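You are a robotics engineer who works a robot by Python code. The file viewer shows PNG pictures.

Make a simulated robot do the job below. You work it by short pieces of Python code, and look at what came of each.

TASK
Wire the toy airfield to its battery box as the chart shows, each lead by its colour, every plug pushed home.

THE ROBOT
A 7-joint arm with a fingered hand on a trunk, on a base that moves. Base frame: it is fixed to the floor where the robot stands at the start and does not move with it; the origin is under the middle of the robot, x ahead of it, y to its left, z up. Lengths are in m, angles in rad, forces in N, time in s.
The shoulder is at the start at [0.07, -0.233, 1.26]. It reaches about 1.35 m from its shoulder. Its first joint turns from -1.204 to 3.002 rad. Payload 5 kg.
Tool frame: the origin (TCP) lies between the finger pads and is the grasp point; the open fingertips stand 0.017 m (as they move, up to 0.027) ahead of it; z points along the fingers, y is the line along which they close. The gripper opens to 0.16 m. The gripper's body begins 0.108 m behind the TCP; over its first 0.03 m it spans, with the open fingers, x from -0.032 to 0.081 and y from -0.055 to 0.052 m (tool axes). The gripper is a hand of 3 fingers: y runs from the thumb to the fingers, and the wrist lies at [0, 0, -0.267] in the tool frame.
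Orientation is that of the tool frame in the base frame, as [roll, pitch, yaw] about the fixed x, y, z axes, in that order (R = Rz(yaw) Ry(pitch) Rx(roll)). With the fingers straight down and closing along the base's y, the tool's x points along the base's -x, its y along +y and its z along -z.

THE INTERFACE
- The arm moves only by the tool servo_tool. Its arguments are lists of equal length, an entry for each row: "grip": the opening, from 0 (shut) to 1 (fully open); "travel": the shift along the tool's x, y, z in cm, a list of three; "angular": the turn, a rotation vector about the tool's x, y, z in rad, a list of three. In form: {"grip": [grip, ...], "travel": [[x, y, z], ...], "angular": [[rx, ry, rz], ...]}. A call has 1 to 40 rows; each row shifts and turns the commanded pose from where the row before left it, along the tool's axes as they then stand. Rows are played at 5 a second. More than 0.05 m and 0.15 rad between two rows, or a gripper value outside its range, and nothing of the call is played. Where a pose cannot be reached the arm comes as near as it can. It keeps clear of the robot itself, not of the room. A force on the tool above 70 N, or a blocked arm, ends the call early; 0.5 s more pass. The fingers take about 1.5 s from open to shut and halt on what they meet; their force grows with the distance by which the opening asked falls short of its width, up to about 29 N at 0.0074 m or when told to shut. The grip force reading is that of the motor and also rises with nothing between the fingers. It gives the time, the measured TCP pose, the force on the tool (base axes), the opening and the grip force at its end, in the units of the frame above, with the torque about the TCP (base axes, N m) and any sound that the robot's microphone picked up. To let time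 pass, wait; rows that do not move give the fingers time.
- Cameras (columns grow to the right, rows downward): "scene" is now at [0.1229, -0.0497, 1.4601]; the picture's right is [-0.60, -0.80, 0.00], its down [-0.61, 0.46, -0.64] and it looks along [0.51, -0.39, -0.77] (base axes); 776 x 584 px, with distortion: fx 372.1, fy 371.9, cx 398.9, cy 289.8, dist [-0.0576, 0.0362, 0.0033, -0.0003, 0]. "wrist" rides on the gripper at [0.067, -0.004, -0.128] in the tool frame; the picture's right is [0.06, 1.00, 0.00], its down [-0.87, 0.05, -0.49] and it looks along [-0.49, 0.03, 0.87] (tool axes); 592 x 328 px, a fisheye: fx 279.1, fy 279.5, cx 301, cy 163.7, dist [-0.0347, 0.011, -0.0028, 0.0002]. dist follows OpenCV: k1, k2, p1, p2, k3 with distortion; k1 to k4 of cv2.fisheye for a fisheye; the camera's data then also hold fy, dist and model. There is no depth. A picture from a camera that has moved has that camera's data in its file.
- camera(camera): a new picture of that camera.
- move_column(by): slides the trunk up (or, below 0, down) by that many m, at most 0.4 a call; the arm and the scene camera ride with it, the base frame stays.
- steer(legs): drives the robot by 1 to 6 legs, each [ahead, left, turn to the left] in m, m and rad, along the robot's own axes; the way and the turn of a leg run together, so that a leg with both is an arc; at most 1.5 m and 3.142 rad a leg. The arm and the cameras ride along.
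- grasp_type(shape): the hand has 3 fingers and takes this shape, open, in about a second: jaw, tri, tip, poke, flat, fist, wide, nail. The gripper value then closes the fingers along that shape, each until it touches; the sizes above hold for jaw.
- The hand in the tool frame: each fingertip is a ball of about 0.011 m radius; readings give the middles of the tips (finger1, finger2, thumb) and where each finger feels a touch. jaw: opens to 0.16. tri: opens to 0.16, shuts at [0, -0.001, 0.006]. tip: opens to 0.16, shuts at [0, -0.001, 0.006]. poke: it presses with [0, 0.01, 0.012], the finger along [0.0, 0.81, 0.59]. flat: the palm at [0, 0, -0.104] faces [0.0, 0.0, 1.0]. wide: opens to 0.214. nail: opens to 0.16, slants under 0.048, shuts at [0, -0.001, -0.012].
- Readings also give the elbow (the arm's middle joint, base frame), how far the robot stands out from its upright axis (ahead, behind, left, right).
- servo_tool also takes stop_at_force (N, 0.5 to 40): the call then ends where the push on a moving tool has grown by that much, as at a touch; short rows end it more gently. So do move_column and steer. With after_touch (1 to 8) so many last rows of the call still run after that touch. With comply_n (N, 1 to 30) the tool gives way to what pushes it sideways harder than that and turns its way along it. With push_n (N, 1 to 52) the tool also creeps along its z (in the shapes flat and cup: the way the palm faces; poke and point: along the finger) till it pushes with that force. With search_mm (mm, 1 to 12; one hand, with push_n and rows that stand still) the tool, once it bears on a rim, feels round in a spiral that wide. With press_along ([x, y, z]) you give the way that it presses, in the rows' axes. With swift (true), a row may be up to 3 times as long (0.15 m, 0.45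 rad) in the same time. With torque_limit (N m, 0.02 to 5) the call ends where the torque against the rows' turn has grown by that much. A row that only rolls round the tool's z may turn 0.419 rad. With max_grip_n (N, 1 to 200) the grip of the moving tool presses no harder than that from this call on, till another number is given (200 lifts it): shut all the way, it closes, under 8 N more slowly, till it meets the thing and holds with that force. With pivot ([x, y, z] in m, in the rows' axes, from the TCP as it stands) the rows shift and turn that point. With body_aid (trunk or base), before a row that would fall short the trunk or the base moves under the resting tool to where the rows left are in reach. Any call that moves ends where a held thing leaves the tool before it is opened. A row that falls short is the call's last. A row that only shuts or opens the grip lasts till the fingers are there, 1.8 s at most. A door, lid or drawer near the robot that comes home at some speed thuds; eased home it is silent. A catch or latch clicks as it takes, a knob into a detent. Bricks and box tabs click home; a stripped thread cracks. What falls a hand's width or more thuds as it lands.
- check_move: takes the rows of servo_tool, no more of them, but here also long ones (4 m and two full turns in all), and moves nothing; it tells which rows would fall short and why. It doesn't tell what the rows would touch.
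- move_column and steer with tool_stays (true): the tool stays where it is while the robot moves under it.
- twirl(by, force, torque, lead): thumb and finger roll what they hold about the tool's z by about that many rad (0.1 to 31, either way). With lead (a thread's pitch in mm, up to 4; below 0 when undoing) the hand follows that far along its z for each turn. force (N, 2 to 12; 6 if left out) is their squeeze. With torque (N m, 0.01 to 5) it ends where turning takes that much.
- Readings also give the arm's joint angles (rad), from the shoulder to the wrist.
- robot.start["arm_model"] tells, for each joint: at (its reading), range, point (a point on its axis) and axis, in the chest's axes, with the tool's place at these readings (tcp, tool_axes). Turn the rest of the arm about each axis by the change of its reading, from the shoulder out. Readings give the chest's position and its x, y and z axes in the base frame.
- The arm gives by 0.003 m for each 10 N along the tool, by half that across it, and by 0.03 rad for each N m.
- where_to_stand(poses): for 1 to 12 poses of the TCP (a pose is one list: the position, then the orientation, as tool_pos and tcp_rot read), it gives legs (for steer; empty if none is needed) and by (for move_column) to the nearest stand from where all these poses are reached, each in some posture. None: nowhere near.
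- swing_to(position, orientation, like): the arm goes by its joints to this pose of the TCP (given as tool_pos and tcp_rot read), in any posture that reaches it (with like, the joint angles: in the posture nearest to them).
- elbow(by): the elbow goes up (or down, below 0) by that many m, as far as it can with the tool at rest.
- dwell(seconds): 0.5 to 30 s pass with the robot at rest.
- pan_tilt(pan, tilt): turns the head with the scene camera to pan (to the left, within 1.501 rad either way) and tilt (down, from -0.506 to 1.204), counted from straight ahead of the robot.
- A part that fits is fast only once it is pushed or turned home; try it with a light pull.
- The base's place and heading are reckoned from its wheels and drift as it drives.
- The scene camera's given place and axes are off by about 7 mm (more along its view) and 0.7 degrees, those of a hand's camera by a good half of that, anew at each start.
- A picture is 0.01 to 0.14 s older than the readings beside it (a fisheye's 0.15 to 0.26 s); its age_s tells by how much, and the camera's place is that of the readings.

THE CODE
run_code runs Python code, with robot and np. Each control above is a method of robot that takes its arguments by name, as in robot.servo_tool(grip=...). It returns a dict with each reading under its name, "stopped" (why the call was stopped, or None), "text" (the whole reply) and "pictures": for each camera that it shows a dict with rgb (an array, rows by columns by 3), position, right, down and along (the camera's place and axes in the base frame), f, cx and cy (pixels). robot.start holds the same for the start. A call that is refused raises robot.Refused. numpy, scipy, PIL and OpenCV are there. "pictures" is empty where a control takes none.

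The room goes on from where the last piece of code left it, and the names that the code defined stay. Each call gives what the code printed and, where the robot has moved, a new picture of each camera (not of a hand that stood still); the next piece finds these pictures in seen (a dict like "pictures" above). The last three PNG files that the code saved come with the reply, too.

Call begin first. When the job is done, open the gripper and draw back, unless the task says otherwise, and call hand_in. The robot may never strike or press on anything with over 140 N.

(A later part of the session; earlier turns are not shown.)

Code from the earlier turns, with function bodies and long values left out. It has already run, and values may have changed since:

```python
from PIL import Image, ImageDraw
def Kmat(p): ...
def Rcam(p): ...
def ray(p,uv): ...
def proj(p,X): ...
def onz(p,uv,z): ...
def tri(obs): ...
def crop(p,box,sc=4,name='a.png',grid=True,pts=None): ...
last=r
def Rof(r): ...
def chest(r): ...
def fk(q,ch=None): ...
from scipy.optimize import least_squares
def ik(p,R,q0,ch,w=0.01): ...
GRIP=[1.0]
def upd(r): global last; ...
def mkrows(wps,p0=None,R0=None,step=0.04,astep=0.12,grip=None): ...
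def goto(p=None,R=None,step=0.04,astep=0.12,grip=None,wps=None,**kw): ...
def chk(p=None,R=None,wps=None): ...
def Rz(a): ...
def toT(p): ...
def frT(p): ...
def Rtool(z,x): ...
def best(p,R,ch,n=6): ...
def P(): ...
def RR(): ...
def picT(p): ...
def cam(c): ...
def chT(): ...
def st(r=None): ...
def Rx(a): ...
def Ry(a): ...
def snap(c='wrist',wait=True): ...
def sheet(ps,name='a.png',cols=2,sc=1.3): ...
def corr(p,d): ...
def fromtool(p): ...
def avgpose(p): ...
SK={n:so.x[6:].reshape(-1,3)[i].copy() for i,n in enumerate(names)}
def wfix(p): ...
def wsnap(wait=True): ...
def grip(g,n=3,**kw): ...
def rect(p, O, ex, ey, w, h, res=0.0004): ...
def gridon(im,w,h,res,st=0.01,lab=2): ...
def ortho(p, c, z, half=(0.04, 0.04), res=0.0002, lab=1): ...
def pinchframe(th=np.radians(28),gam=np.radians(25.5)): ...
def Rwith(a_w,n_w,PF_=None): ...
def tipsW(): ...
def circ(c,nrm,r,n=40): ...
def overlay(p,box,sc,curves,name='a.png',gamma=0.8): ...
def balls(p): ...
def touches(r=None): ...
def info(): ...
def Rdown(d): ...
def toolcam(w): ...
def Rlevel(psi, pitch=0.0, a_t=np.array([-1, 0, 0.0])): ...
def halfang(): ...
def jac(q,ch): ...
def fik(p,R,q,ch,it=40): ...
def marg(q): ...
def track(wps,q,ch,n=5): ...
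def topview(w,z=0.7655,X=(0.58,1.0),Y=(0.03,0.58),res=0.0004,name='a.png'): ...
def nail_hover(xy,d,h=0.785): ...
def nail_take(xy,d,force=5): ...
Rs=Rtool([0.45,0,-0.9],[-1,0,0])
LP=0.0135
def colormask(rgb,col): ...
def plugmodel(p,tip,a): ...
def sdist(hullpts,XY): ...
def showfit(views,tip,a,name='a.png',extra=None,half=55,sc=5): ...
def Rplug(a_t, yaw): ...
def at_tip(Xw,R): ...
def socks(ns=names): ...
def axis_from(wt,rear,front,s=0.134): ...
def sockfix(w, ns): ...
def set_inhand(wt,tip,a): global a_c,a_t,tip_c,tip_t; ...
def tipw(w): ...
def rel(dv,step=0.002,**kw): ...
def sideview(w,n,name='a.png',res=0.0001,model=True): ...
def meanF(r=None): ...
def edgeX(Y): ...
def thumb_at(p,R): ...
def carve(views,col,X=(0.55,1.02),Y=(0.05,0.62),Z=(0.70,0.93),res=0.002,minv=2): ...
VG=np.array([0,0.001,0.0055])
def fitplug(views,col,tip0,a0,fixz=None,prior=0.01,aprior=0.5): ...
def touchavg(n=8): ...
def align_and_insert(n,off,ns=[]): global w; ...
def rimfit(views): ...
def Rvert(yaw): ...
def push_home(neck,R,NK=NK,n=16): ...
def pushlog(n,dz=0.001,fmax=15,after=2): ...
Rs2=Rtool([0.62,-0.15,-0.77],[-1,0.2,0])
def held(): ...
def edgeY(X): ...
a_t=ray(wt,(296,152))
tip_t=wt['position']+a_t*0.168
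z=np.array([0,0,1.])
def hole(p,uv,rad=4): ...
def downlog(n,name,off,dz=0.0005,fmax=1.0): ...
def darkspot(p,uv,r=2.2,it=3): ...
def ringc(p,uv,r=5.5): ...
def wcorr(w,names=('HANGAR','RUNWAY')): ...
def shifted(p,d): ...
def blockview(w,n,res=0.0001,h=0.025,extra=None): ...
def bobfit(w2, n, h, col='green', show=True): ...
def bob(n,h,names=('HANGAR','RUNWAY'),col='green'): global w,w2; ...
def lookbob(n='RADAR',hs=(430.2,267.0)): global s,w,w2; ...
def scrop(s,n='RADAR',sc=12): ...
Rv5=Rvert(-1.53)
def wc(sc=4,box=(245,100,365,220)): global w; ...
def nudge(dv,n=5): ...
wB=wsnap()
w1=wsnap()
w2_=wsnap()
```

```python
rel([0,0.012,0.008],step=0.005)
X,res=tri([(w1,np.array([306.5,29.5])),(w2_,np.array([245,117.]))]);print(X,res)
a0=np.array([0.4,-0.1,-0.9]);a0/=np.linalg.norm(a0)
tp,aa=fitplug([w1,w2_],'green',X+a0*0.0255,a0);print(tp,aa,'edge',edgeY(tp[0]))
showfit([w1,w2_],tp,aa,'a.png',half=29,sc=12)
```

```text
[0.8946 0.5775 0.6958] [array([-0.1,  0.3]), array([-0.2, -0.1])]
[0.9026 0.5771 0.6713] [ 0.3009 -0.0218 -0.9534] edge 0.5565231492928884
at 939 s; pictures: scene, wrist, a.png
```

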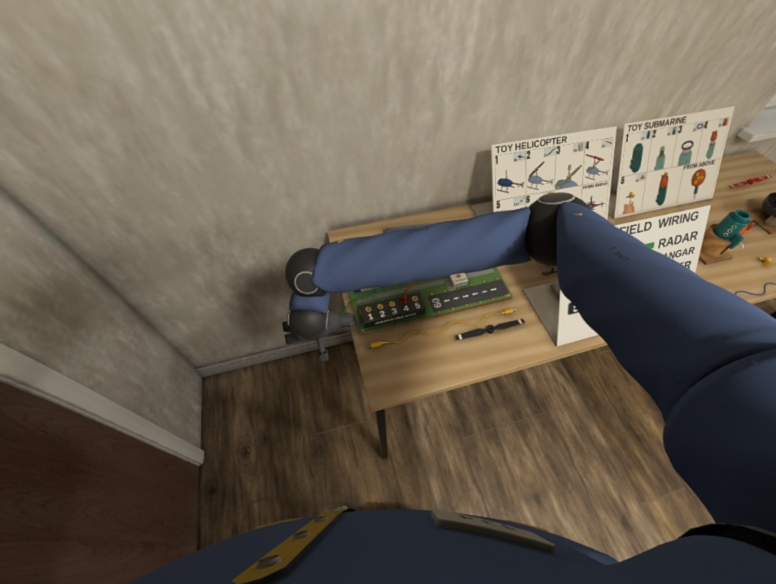

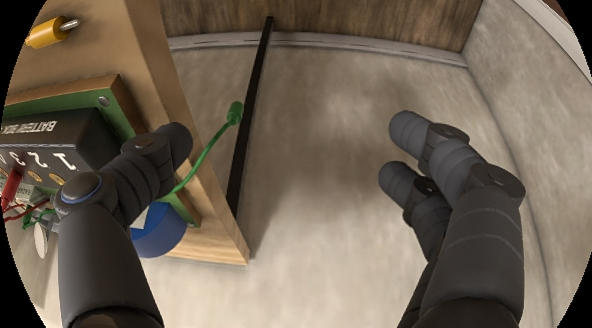

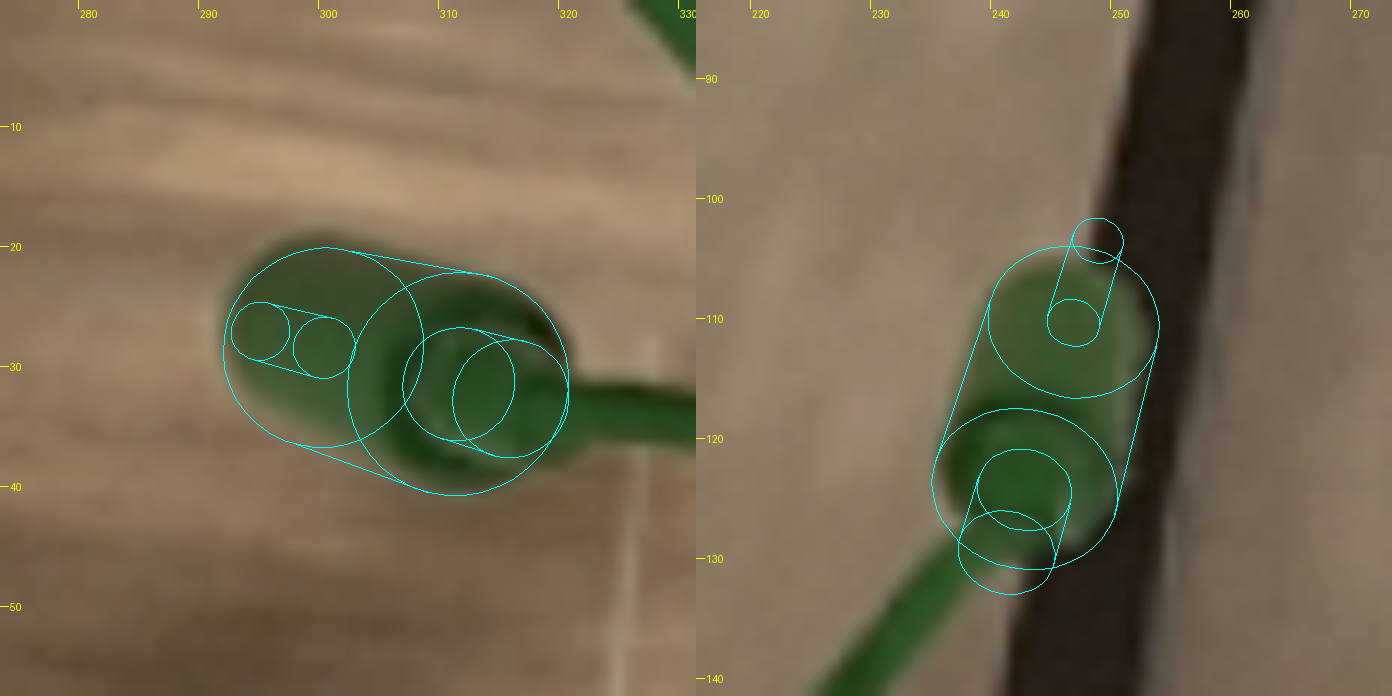

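```python
Rgl=Rtool([0.25,-0.33,-0.91],[0.04,-1,0]);print(Rgl.round(2))
gp=tp-aa*(LP+0.016)
pre=gp+[0,0.036,0]-Rgl@VG
goto([0.85,0.66,0.82],Rs,step=0.02);grip(0.28)
r=chk(wps=[(pre+[0,0.02,0.09],Rgl),(pre,Rgl)])
goto(pre+[0,0.02,0.09],Rgl,step=0.02,astep=0.08);goto(pre,Rgl,step=0.005,stop_at_force=2);w3=wsnap();info()
tp,aa=fitplug([w1,w2_,w3],'green',tp,aa);print(tp,aa)
showfit([w1,w2_,w3],tp,aa,'a.png',half=29,sc=9)
```

```text
[[-0.05 -0.97  0.25]
 [-0.94 -0.04 -0.33]
 [ 0.33 -0.25 -0.91]]
every row is in reach
fingertips at the last pose, as now bent (base frame): [[1.033, 0.189, 0.695], [1.046, 0.214, 0.685], [1.099, 0.178, 0.709]]
t 951.6 p [0.8941 0.6171 0.7027] F [-0.1  1.6 -0.8] op 0.0459 gf 0.1 tips [[0.0151, 0.0336, 0.0059], [-0.0146, 0.0329, 0.0062], [-0.0011, -0.0342, 0.0041]] touch None h [-0.0662 -0.076  -0.0528] {}
[0.9009 0.5746 0.6705] [ 0.253  -0.0763 -0.9645]
at 952 s; pictures: scene, wrist, a.png
```

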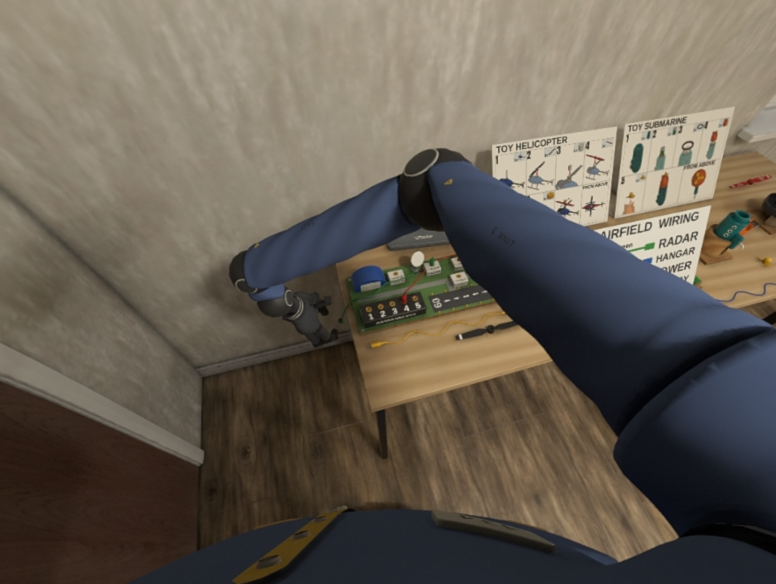

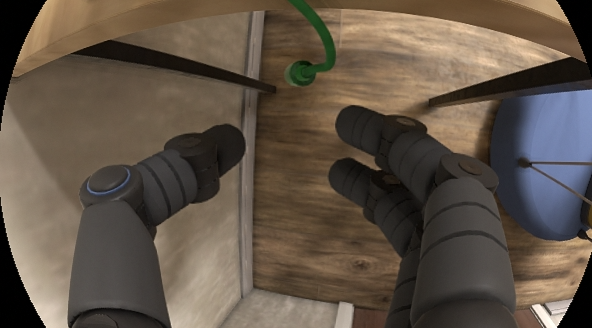

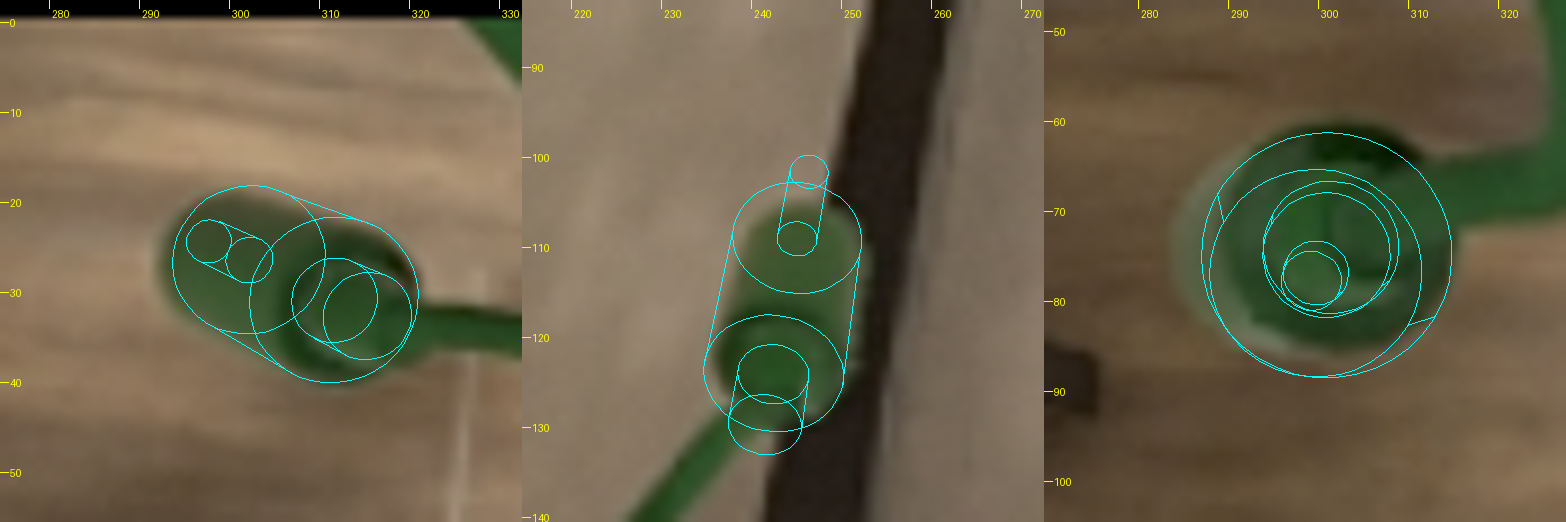

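```python
A,ra=tri([(w1,np.array([312,30.5])),(w2_,np.array([242.5,123.8])),(w3,np.array([302.3,72.7]))])
B,rb=tri([(w1,np.array([299.8,26.8])),(w2_,np.array([246.5,110.8])),(w3,np.array([295.3,74.]))])
print(A,ra,B,rb,np.linalg.norm(B-A));aa=(B-A)/np.linalg.norm(B-A);print(aa)
A=w3['position']+ray(w3,np.array([302.3,72.7]))*np.linalg.norm(A-w3['position']);print(A,np.linalg.norm(A-w3['position']))
tp=A+aa*(0.024+LP)
showfit([w1,w2_,w3],tp,aa,'a.png',half=29,sc=9)
```

```text
[0.8911 0.5771 0.7066] [array([ 0.2, -0.2]), array([-0.6, -0.1]), array([-0.6,  1.3])] [0.8996 0.5758 0.684 ] [array([-0.4, -0.5]), array([-1.2,  0.2]), array([0.5, 2.7])] 0.024147035352792705
[ 0.351  -0.0533 -0.9348]
[0.8909 0.5764 0.7066] 0.1317598772148569
at 952 s; pictures: a.png
```

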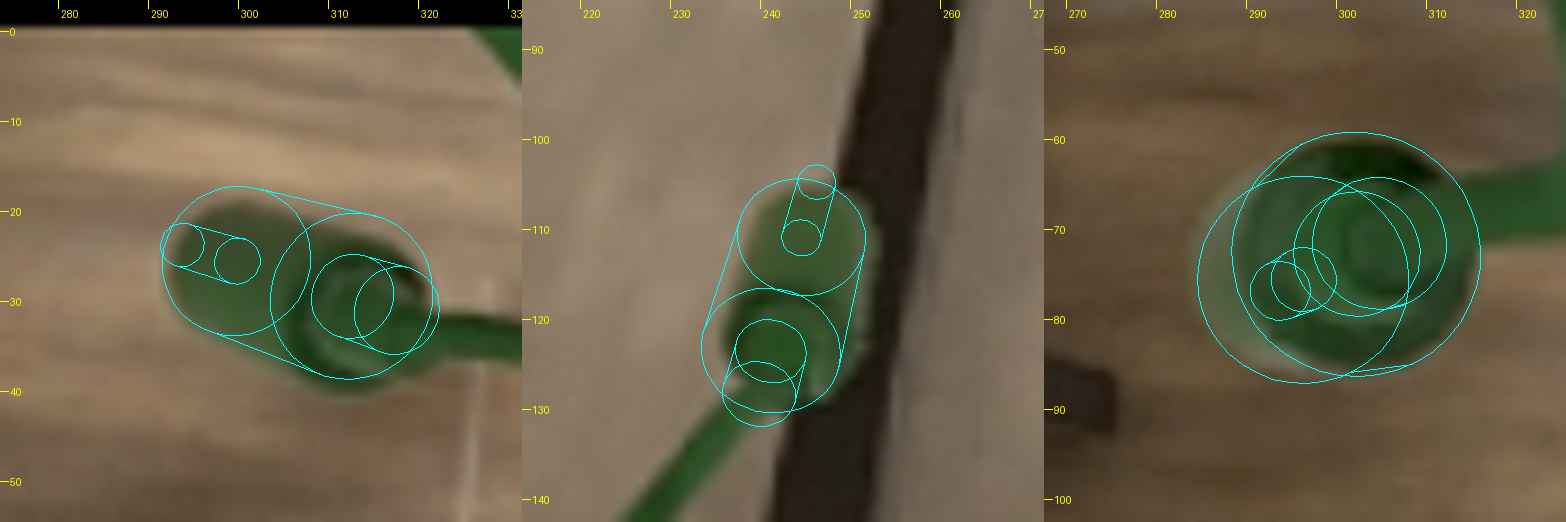

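```python
Rgl=Rtool([0.31,-0.33,-0.89],[0.04,-1,0]);gp=A+aa*0.008
goto(gp+[0,0.018,0]-Rgl@VG,Rgl,step=0.004,astep=0.03,stop_at_force=2)
goto(gp+[0,0.0015,0]-Rgl@VG,Rgl,step=0.002,stop_at_force=2);upd(robot.dwell(seconds=1));w4=wsnap();info();print(P()+RR()@VG-gp,meanF(last))
overlay(w4,(240,90,370,210),8,plugmodel(w4,tp,aa),'a.png',gamma=0.7)
```

```text
t 956.9 p [0.8923 0.5794 0.7048] F [0.1 0.4 0.3] op 0.0459 gf 0.1 tips [[0.0151, 0.0336, 0.0059], [-0.0146, 0.0329, 0.0062], [-0.0011, -0.0342, 0.0041]] touch None h [-0.0662 -0.0759 -0.0484] {}
[-0.0007  0.0016  0.0004] [ 0.  -0.2  0. ]
at 957 s; pictures: scene, wrist, a.png
```

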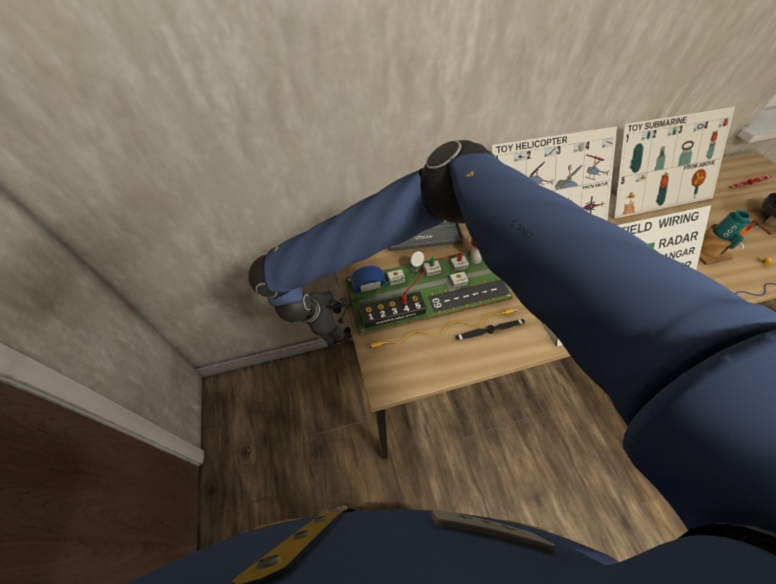

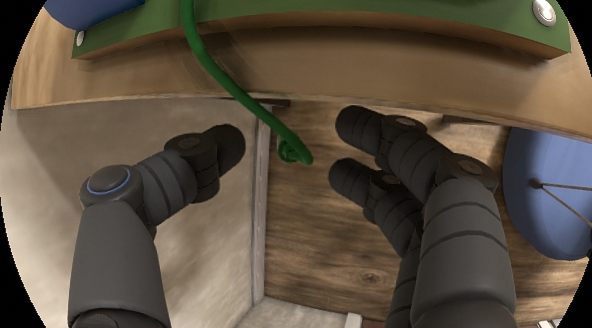

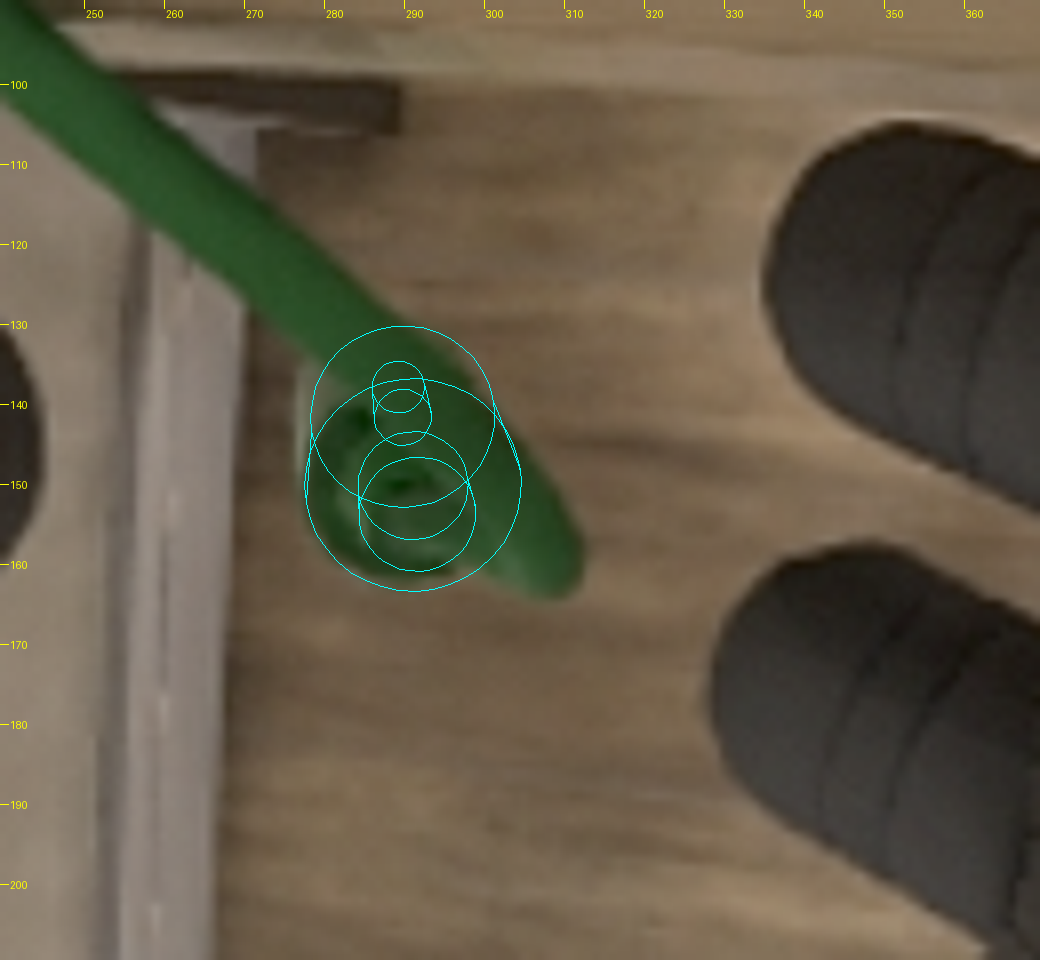

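```python
grip(0.12,max_grip_n=5);grip(0.07);grip(0.0,n=6,max_grip_n=5);info()
T_,F_,sd=touchavg(6);N_=T_-F_;print((N_/np.linalg.norm(N_,axis=1)[:,None]).round(2),np.linalg.norm(N_,axis=1))
w=wsnap();overlay(w,(255,110,335,190),10,[],'a.png',gamma=0.55)
```

```text
t 962.0 p [0.8923 0.5794 0.7049] F [-0.5 -0.  -0.2] op 0.0 gf 3.9 tips [[0.015, 0.0086, 0.0062], [-0.0146, 0.0098, 0.0064], [0.0005, -0.0093, 0.0034]] touch [[0.0066, 0.0083, 0.0049], [-0.0056, 0.0091, 0.0074], [0.0009, 0.0008, 0.0031]] h [-0.0585 -0.0686 -0.055 ] {}
[[-0.98 -0.07 -0.16]
 [ 0.99 -0.09  0.07]
 [ 0.03  1.    0.07]] [0.0081 0.0089 0.0102]
at 966 s; pictures: scene, wrist, a.png
```

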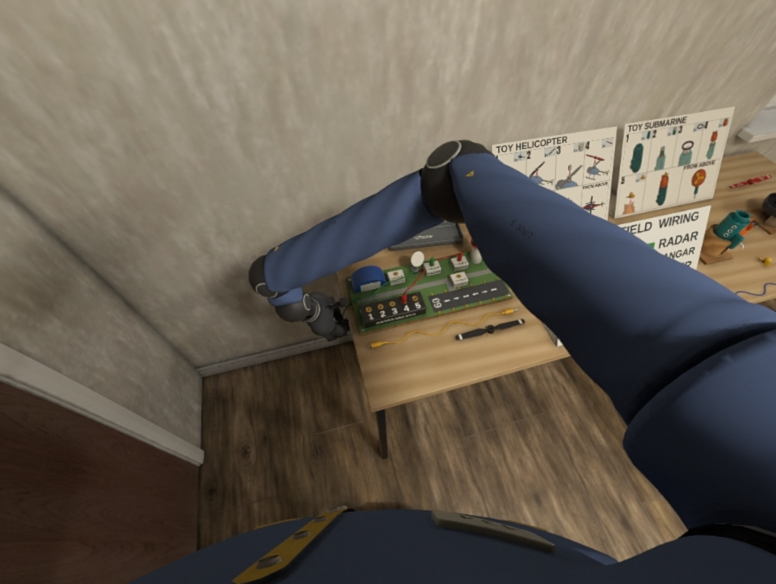

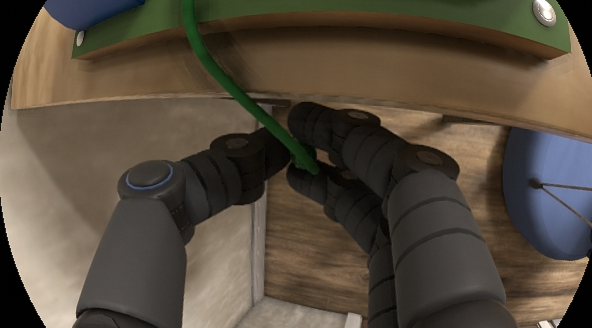

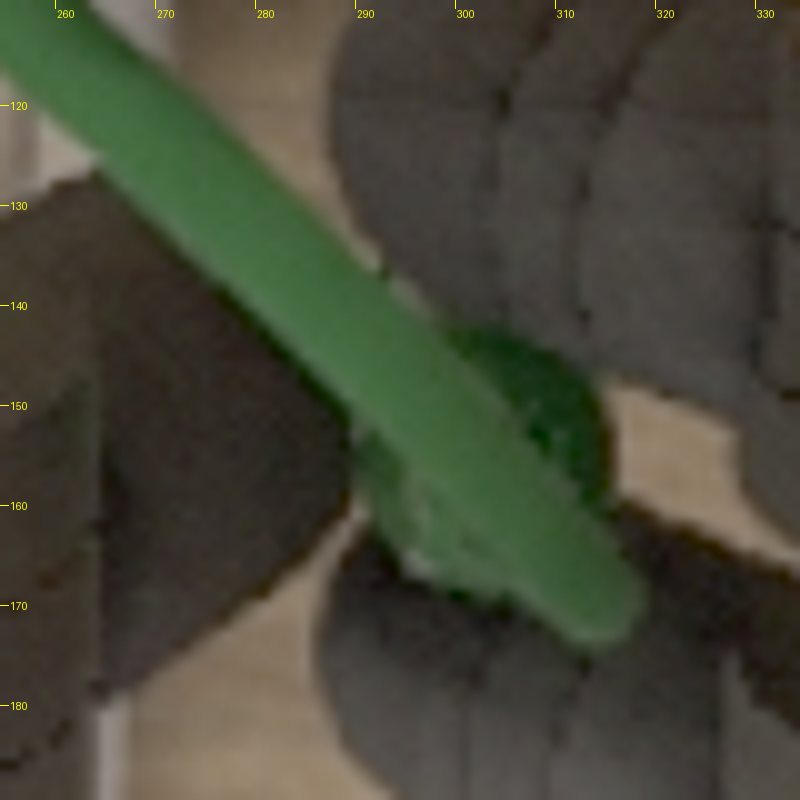

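```python
p_=P();goto(wps=[(p_+[0,0.012,0.012],Rgl),([0.89,0.60,0.78],Rgl)],step=0.005,stop_at_force=3);info()
Rq=Rplug([-0.12,-0.07,0.99],-1.4)
goto(wps=[([0.88,0.59,0.86],Rq),([0.846,0.50,0.865],Rq)],step=0.008,astep=0.04);upd(robot.dwell(seconds=2))
T_,F_,sd=touchavg(8);N_=T_-F_;print(F_.round(4),(N_/np.linalg.norm(N_,axis=1)[:,None]).round(2),np.linalg.norm(N_,axis=1))
w=wsnap();overlay(w,(255,110,335,190),10,[],'a.png',gamma=0.55)
```

```text
t 969.4 p [0.89   0.5986 0.7807] F [0.5 0.  0.1] op 0.0 gf 3.1 tips [[0.015, 0.0086, 0.0062], [-0.0146, 0.0098, 0.0064], [0.0005, -0.0093, 0.0034]] touch [[0.0073, 0.0081, 0.0042], [-0.0059, 0.0089, 0.0064], [0.001, 0.0008, 0.0042]] h [0.0173 0.0071 0.0208] {}
[[ 0.015   0.0086  0.0062]
 [-0.0146  0.0098  0.0064]
 [ 0.0004 -0.0089  0.0042]] [[-0.99  0.08 -0.15]
 [ 0.99 -0.07  0.1 ]
 [ 0.04  1.    0.  ]] [0.008  0.0088 0.011 ]
at 982 s; pictures: scene, wrist, a.png
```

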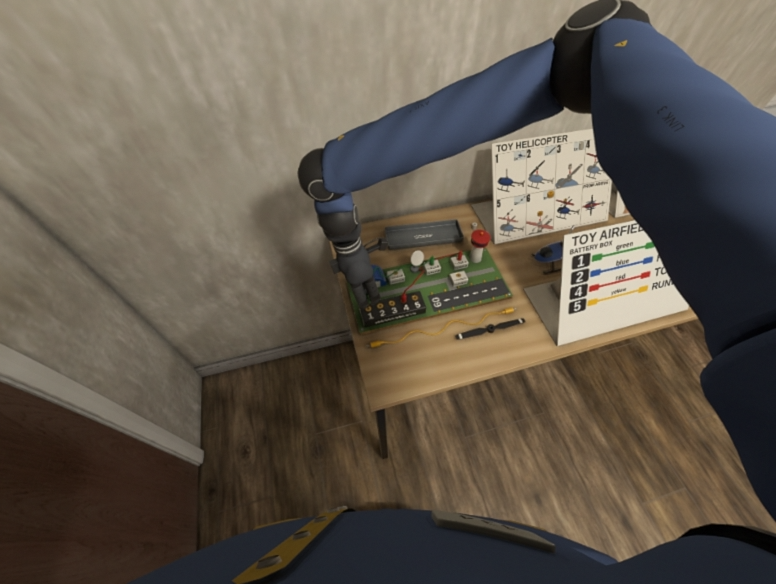

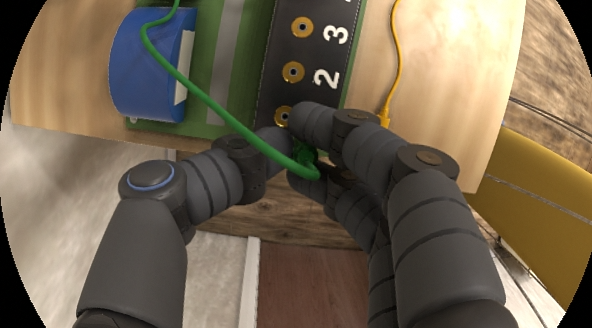

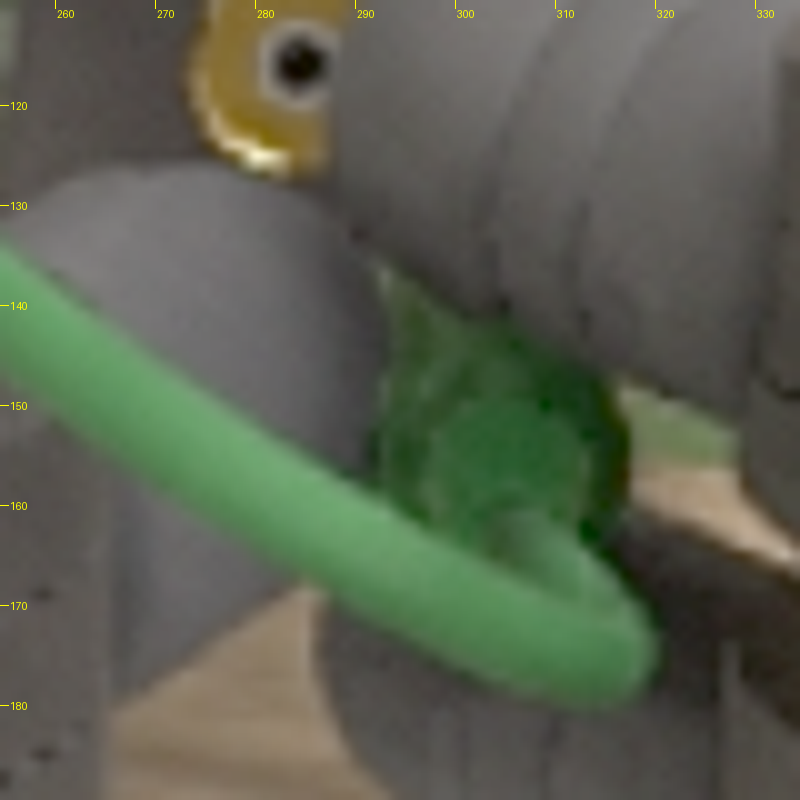

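```python
wt=toolcam(w);print(proj(wt,F_),wt['position'])
def axfit2(wt,rear,tail,F_,N_,s0=0.133,ss=0.004):
    def un(x):
        a=np.array([x[3],x[4],1.]);a/=np.linalg.norm(a);return x[:3],a
    def f(x):
        A,a=un(x);r=[]
        r+=list((proj(wt,A)-rear)/0.7)+list((proj(wt,A-a*0.0085)-tail)/0.9)
        D=[]
        for i in (0,1):
            d=F_[i]-A;d=d-a*(d@a);D.append(np.linalg.norm(d))
            n=N_[i]/np.linalg.norm(N_[i]);r.append(n@a/0.08)
        r.append((D[0]-D[1])/0.001)
        r.append((np.linalg.norm(A-wt['position'])-s0)/ss)
        return np.array(r)
    A0=wt['position']+ray(wt,rear)*s0
    o=least_squares(f,np.r_[A0,-0.1,0]);A,a=un(o.x);print('res',o.fun.round(1),'s',np.linalg.norm(A-wt['position']),'A',A)
    return A+a*(0.024+LP),a
tp,aa=axfit2(wt,np.array([305.3,155.7]),np.array([307,163.5]),F_,N_);print(tp,aa)
set_inhand(wt,tp,aa)
overlay(w,(255,110,335,190),10,plugmodel(w,tipw(w),Rcam(w)@a_c),'a.png',gamma=0.55)
Rq=Rplug(a_t,-1.4);print('balls rel tip',((Rq@(F_-tip_t).T).T).round(4))
```

```text
[[309.3595 123.7786]
 [306.7952 175.2662]
 [272.0892 150.2576]] [ 0.0655 -0.0004 -0.1191]
res [ 0.   0.5 -0.  -0.4 -0.5 -0.1 -0.2  0.5] s 0.1348412164527691 A [ 0.001   0.0076 -0.0009]
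[-0.0033  0.0054  0.0362] [-0.1143 -0.0581  0.9918]
balls rel tip [[ 0.0011 -0.0147  0.0321]
 [-0.0051  0.014   0.0286]
 [ 0.0159  0.0027  0.0314]]
at 982 s; pictures: a.png
```

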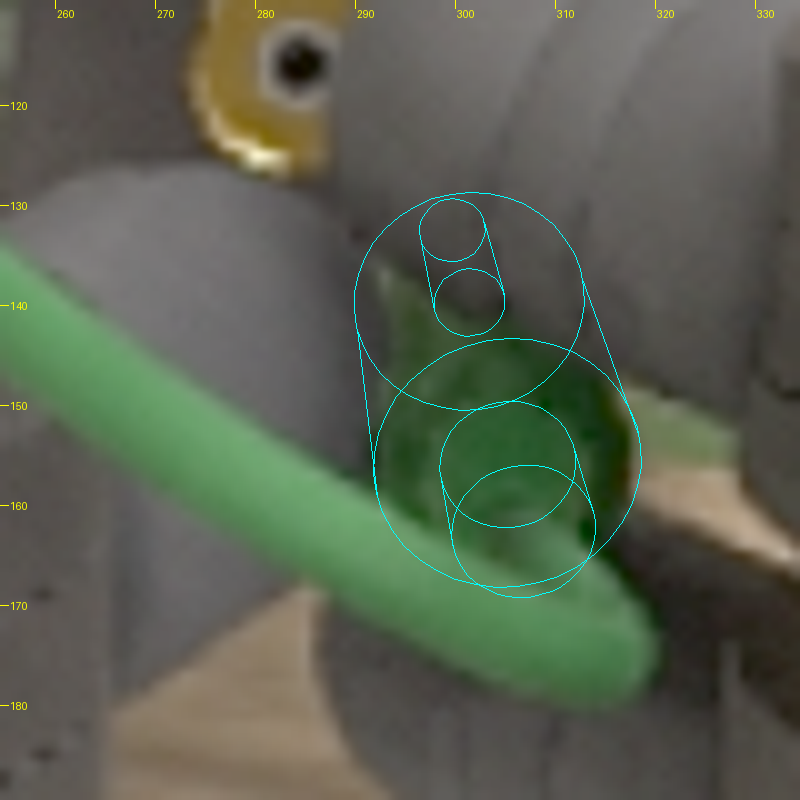

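```python
off=sockfix(w,['2','3'])
goto(at_tip(SK['1']+off+[0,0,0.008],Rq),Rq,step=0.004,astep=0.03,stop_at_force=2);upd(robot.dwell(seconds=1))
def wavg(n=5):
    W=[wsnap(i==0) for i in range(n)];q=dict(W[-1]);m=[x['rgb'].astype(float) for x in W]
    q['rgb']=np.clip(np.mean(m,0),0,255).astype(np.uint8);return q
def zoomg(w,box,sc,curves=[],name='a.png',gain=2.2):
    q=dict(w);q['rgb']=np.clip(w['rgb'].astype(float)*gain,0,255).astype(np.uint8);return overlay(q,box,sc,curves,name,gamma=0.9)
w=wavg();off=sockfix(w,['2','3']);print(tipw(w)-SK['1']-off);info()
sheet([np.array(zoomg(w,(280,125,330,180),15)),np.array(zoomg(w,(280,125,330,180),15,plugmodel(w,tipw(w),Rcam(w)@a_c)))],'a.png',cols=2,sc=1)
```

```text
offsets [[0.0002, 0.0007, 0.0], [0.0001, 0.0008, 0.0]]
offsets [[0.0015, -0.0004, 0.0], [0.0013, -0.0001, 0.0]]
[-0.0001 -0.0004  0.0069]
t 985.1 p [0.853  0.4987 0.8433] F [0.7 0.1 0.3] op 0.0 gf 3.3 tips [[0.015, 0.0086, 0.0062], [-0.0146, 0.0098, 0.0064], [0.0004, -0.0089, 0.0042]] touch [[0.007, 0.0095, 0.0051], [-0.0061, 0.0085, 0.007], [0.0011, 0.002, 0.0041]] h [0.0793 0.0758 0.0787] {}
at 985 s; pictures: scene, wrist, a.png
```

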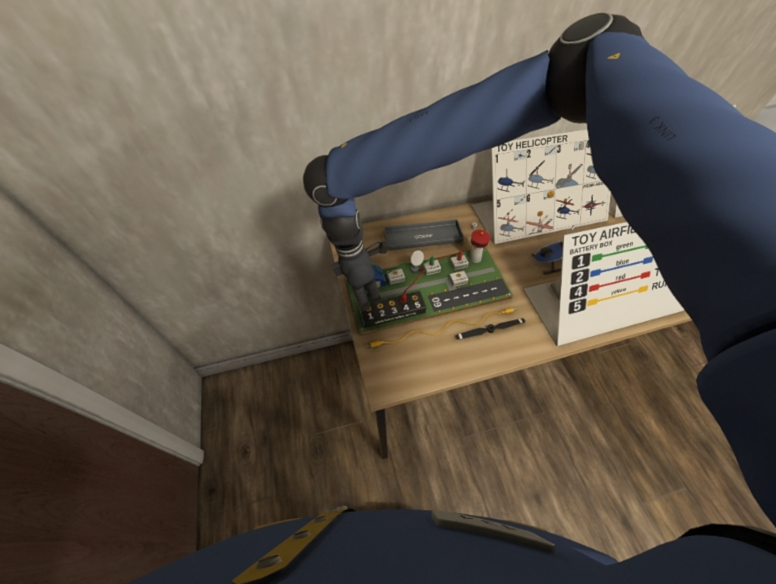

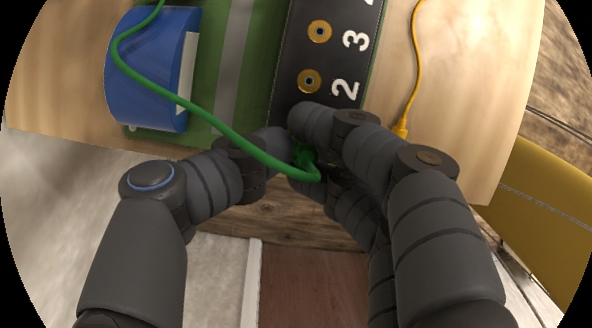

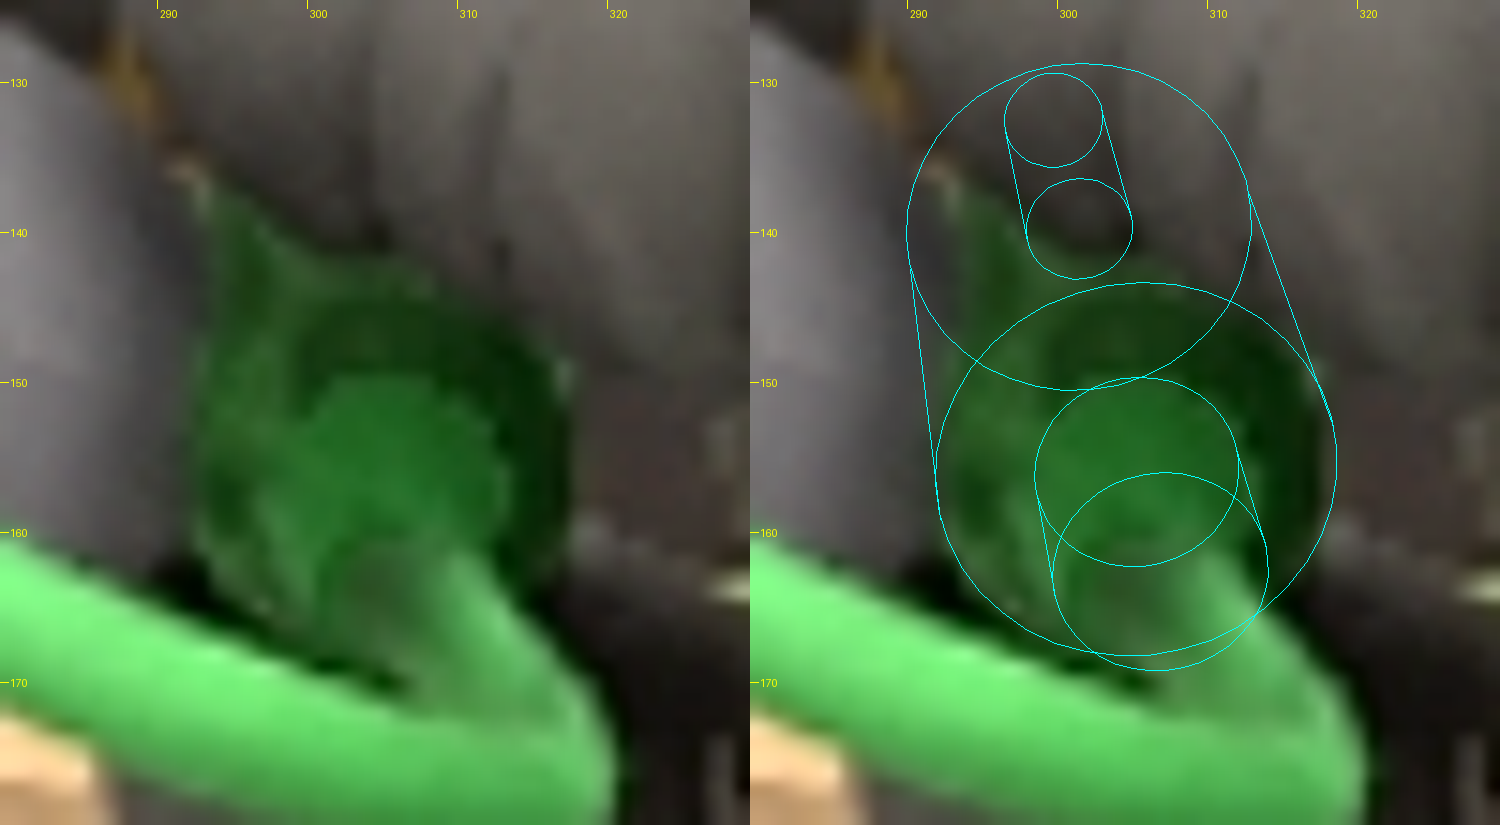

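```python
wt=toolcam(w)
def axfit3(wt,rear,tail,F_,N_,frontx=None,s0=0.136,ss=0.003):
    def un(x):
        a=np.array([x[3],x[4],1.]);a/=np.linalg.norm(a);return x[:3],a
    def f(x):
        A,a=un(x);r=[]
        r+=list((proj(wt,A)-rear)/0.5)+list((proj(wt,A-a*0.0085)-tail)/0.9)
        D=[]
        for i in (0,1):
            d=F_[i]-A;d=d-a*(d@a);D.append(np.linalg.norm(d))
            n=N_[i]/np.linalg.norm(N_[i]);r.append(n@a/0.08)
        r.append((D[0]-D[1])/0.001)
        r.append((np.linalg.norm(A-wt['position'])-s0)/ss)
        if frontx is not None: r.append((proj(wt,A+a*0.024)[0]-frontx)/0.5)
        return np.array(r)
    A0=wt['position']+ray(wt,rear)*s0
    o=least_squares(f,np.r_[A0,-0.1,0]);A,a=un(o.x);print('res',o.fun.round(1),'s',np.linalg.norm(A-wt['position']),'A',A)
    return A+a*(0.024+LP),a
tp,aa=axfit3(wt,np.array([305,156.3]),np.array([306.2,164.5]),F_,N_,303.5);print(tp,aa);set_inhand(wt,tp,aa)
e=SK['1']+off-tipw(w);print(e);rel([e[0],e[1],e[2]+0.004]);w=wsnap();off=sockfix(w,['2','3']);e=SK['1']+off-tipw(w);print(e)
if np.hypot(e[0],e[1])>0.0006: rel([e[0],e[1],0]);w=wsnap();off=sockfix(w,['2','3']);print(SK['1']+off-tipw(w))
def collog(n,name,dz=0.001,fmax=1.5):
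    global w
    for i in range(n):
        upd(robot.move_column(by=-dz));upd(robot.dwell(seconds=0.8));F=meanF(last)
        print(i,(P()+RR()@tip_t-SK[name]-off).round(4),F)
        if np.linalg.norm(F)>fmax: break
collog(10,'1');w=wavg(3);info()
zoomg(w,(280,125,330,180),15,plugmodel(w,tipw(w),Rcam(w)@a_c)+[circ(SK['1']+off,z,0.0025)]);
```

```text
res [ 0.3  0.4 -0.4 -0.6 -0.7  0.1 -0.1  0.  -0.1] s 0.13604845053212297 A [ 0.0008  0.0067 -0.0007]
[-0.0027  0.0064  0.0366] [-0.0918 -0.0091  0.9957]
[ 0.0019  0.0009 -0.0059]
offsets [[0.0007, 0.0001, 0.0], [0.0005, 0.0003, 0.0]]
[-0.0001 -0.     -0.0045]
0 [ 0.0012 -0.      0.0041] [ 0.   0.4 -0. ]
1 [0.0015 0.0007 0.0039] [-0.2  0.1  0.2]
2 [0.0018 0.0002 0.0025] [ 0.1  0.1 -0.1]
3 [ 0.0018 -0.0014  0.002 ] [-0.3  0.2 -0.1]
4 [0.0011 0.     0.0009] [ 0.1 -0.1  0.2]
5 [ 0.0023 -0.0006 -0.0015] [-0.2  0.1 -0.1]
6 [ 0.0009 -0.0001 -0.002 ] [-0.  -0.  -0.4]
7 [ 0.0009 -0.0001 -0.002 ] [-0.3 -0.1  0.1]
8 [ 0.0028 -0.0003 -0.0029] [-0.  0. -0.]
9 [-0.0005 -0.     -0.004 ] [-0.2 -0.   0.1]
t 1001.4 p [0.8536 0.4999 0.8334] F [-0.6  0.1 -0.3] op 0.0 gf 3.4 tips [[0.015, 0.0086, 0.0062], [-0.0146, 0.0098, 0.0064], [0.0004, -0.0089, 0.0042]] touch [[0.0079, 0.0098, 0.0047], [-0.0067, 0.0092, 0.0073], [0.0007, 0.0022, 0.0043]] h [0.0694 0.0659 0.0688] {}
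at 1001 s; pictures: scene, wrist, a.png
```

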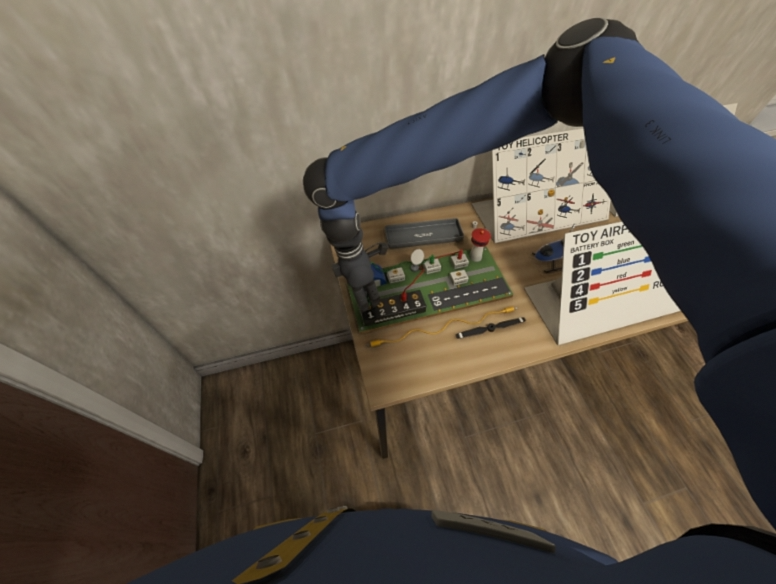

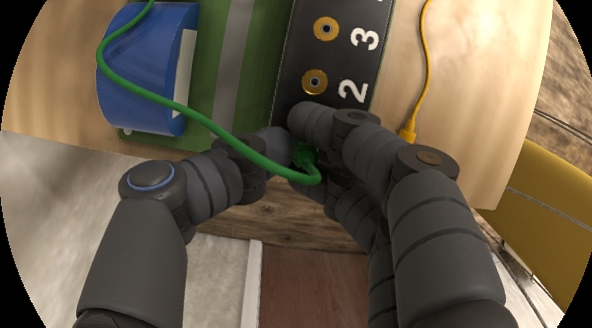

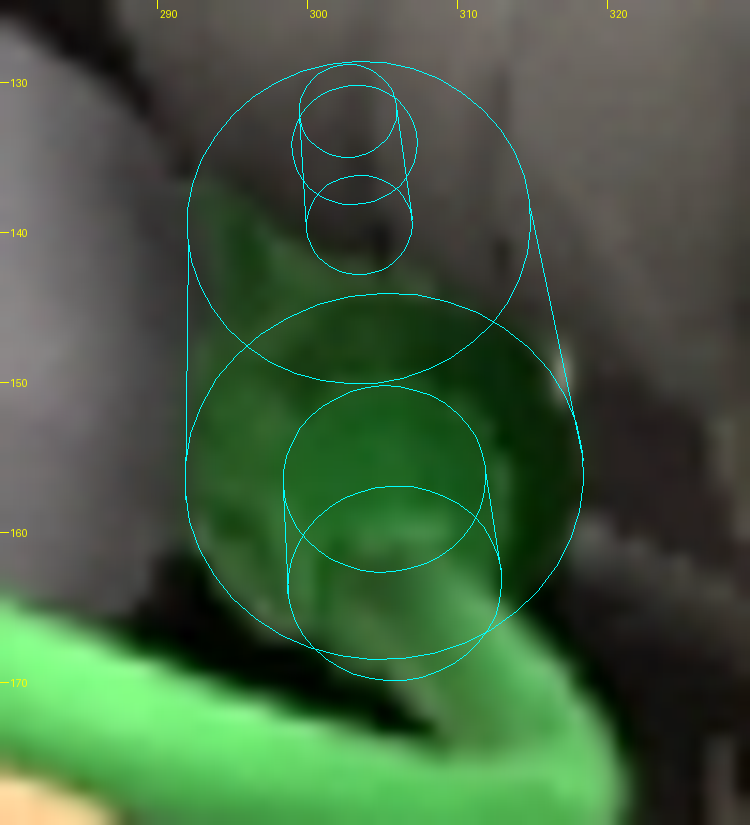

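```python
collog(8,'1',fmax=2.2);w=wavg(3);info()
zoomg(w,(280,125,330,180),15,plugmodel(w,tipw(w),Rcam(w)@a_c)+[circ(SK['1']+off,z,0.0025)]);
```

```text
0 [ 0.0008  0.0001 -0.0058] [-0.   0.3  0.2]
1 [ 0.0011 -0.0005 -0.0062] [-0.2  0.3  0. ]
2 [ 0.0024  0.0003 -0.007 ] [0.2 0.4 1.8]
3 [ 0.002  -0.0016 -0.0075] [0.3 0.5 2. ]
4 [ 0.0016  0.0004 -0.0092] [-0.   0.4  2. ]
5 [ 0.0002 -0.0006 -0.0096] [0.4 0.5 2.2]
t 1011.0 p [0.8544 0.4993 0.8278] F [0.5 0.1 2.3] op 0.0 gf 4.4 tips [[0.0144, 0.0076, 0.0062], [-0.0145, 0.0078, 0.0053], [0.0002, -0.0073, 0.0044]] touch [[0.0077, 0.007, 0.0028], [-0.0068, 0.0082, 0.0056], [0.0, 0.0031, 0.0057]] h [0.0637 0.0613 0.0631] {}
at 1011 s; pictures: scene, wrist, a.png
```

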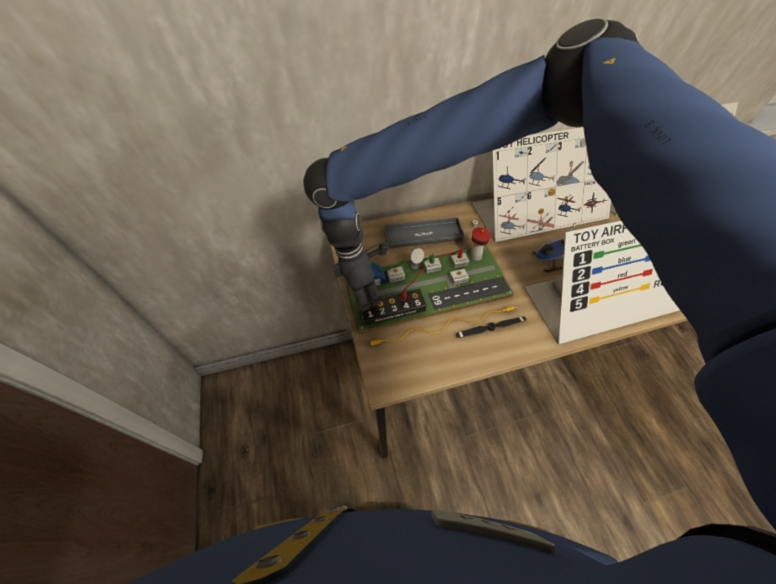

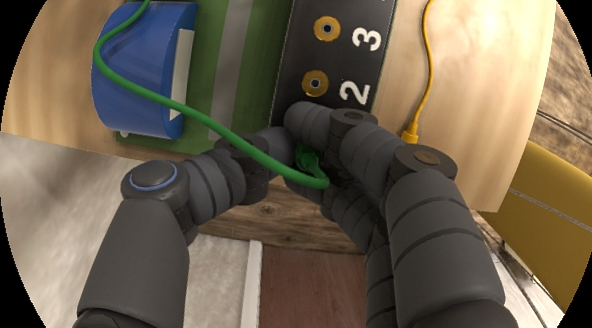

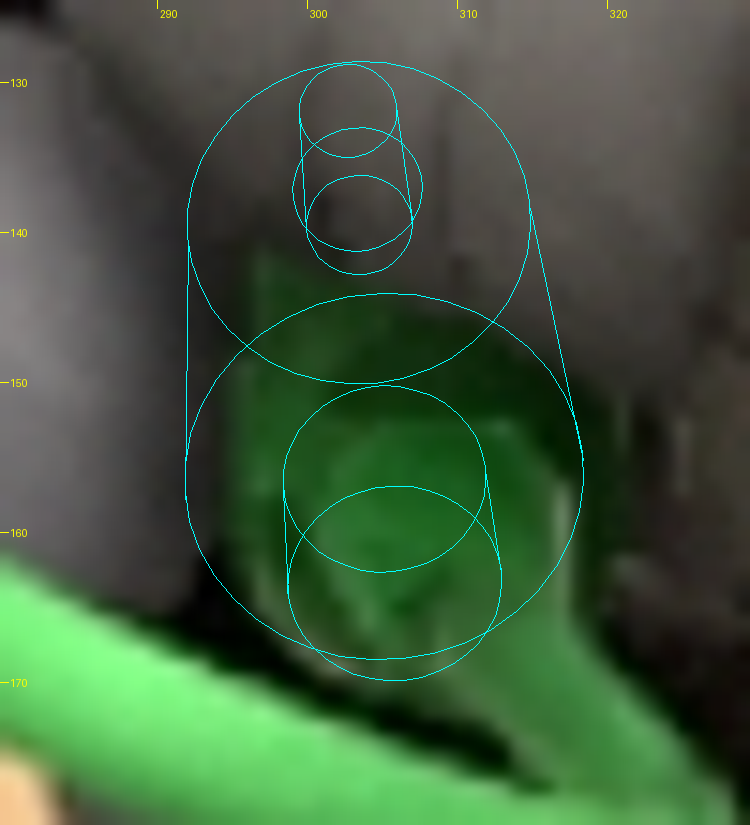

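```python
CUR='1'
def rawmove(dv,n=5):
    R=RR();tv=(R.T@np.array(dv)*100).tolist()
    r=upd(robot.servo_tool(grip=[GRIP[0]]*n,travel=[tv]+[[0,0,0]]*(n-1),angular=[[0,0,0]]*n));F=meanF(r);print(P(),F,r['gripper_force'],r.get('touch'));return F
ims=[]
def zz():
    global w
    w=wavg(2);ims.append(np.array(zoomg(w,(280,125,335,185),9,[circ(SK['1']+off,z,0.0025)])))
rawmove([0,0,0.0008]);zz()
rawmove([0.002,0,0]);zz()
rawmove([0.002,0,0]);zz()
sheet(ims,'a.png',cols=3,sc=1)
```

```text
[0.8544 0.4996 0.828 ] [0.3 0.4 1.4] 3.1 [[0.0067, 0.0085, 0.0023], [-0.0067, 0.0084, 0.0064], [0.0018, 0.0034, 0.0044]]
[0.8582 0.4992 0.8291] [-0.6  0.8  0.8] 3.9 [[0.0065, 0.0078, 0.0033], [-0.0072, 0.0094, 0.0058], [0.0015, 0.0015, 0.0039]]
[0.8598 0.4989 0.8271] [-1.2  0.7  0.3] 3.6 [[0.0073, 0.0086, 0.002], [-0.0069, 0.0093, 0.0059], [0.001, 0.0026, 0.0047]]
at 1016 s; pictures: scene, wrist, a.png
```

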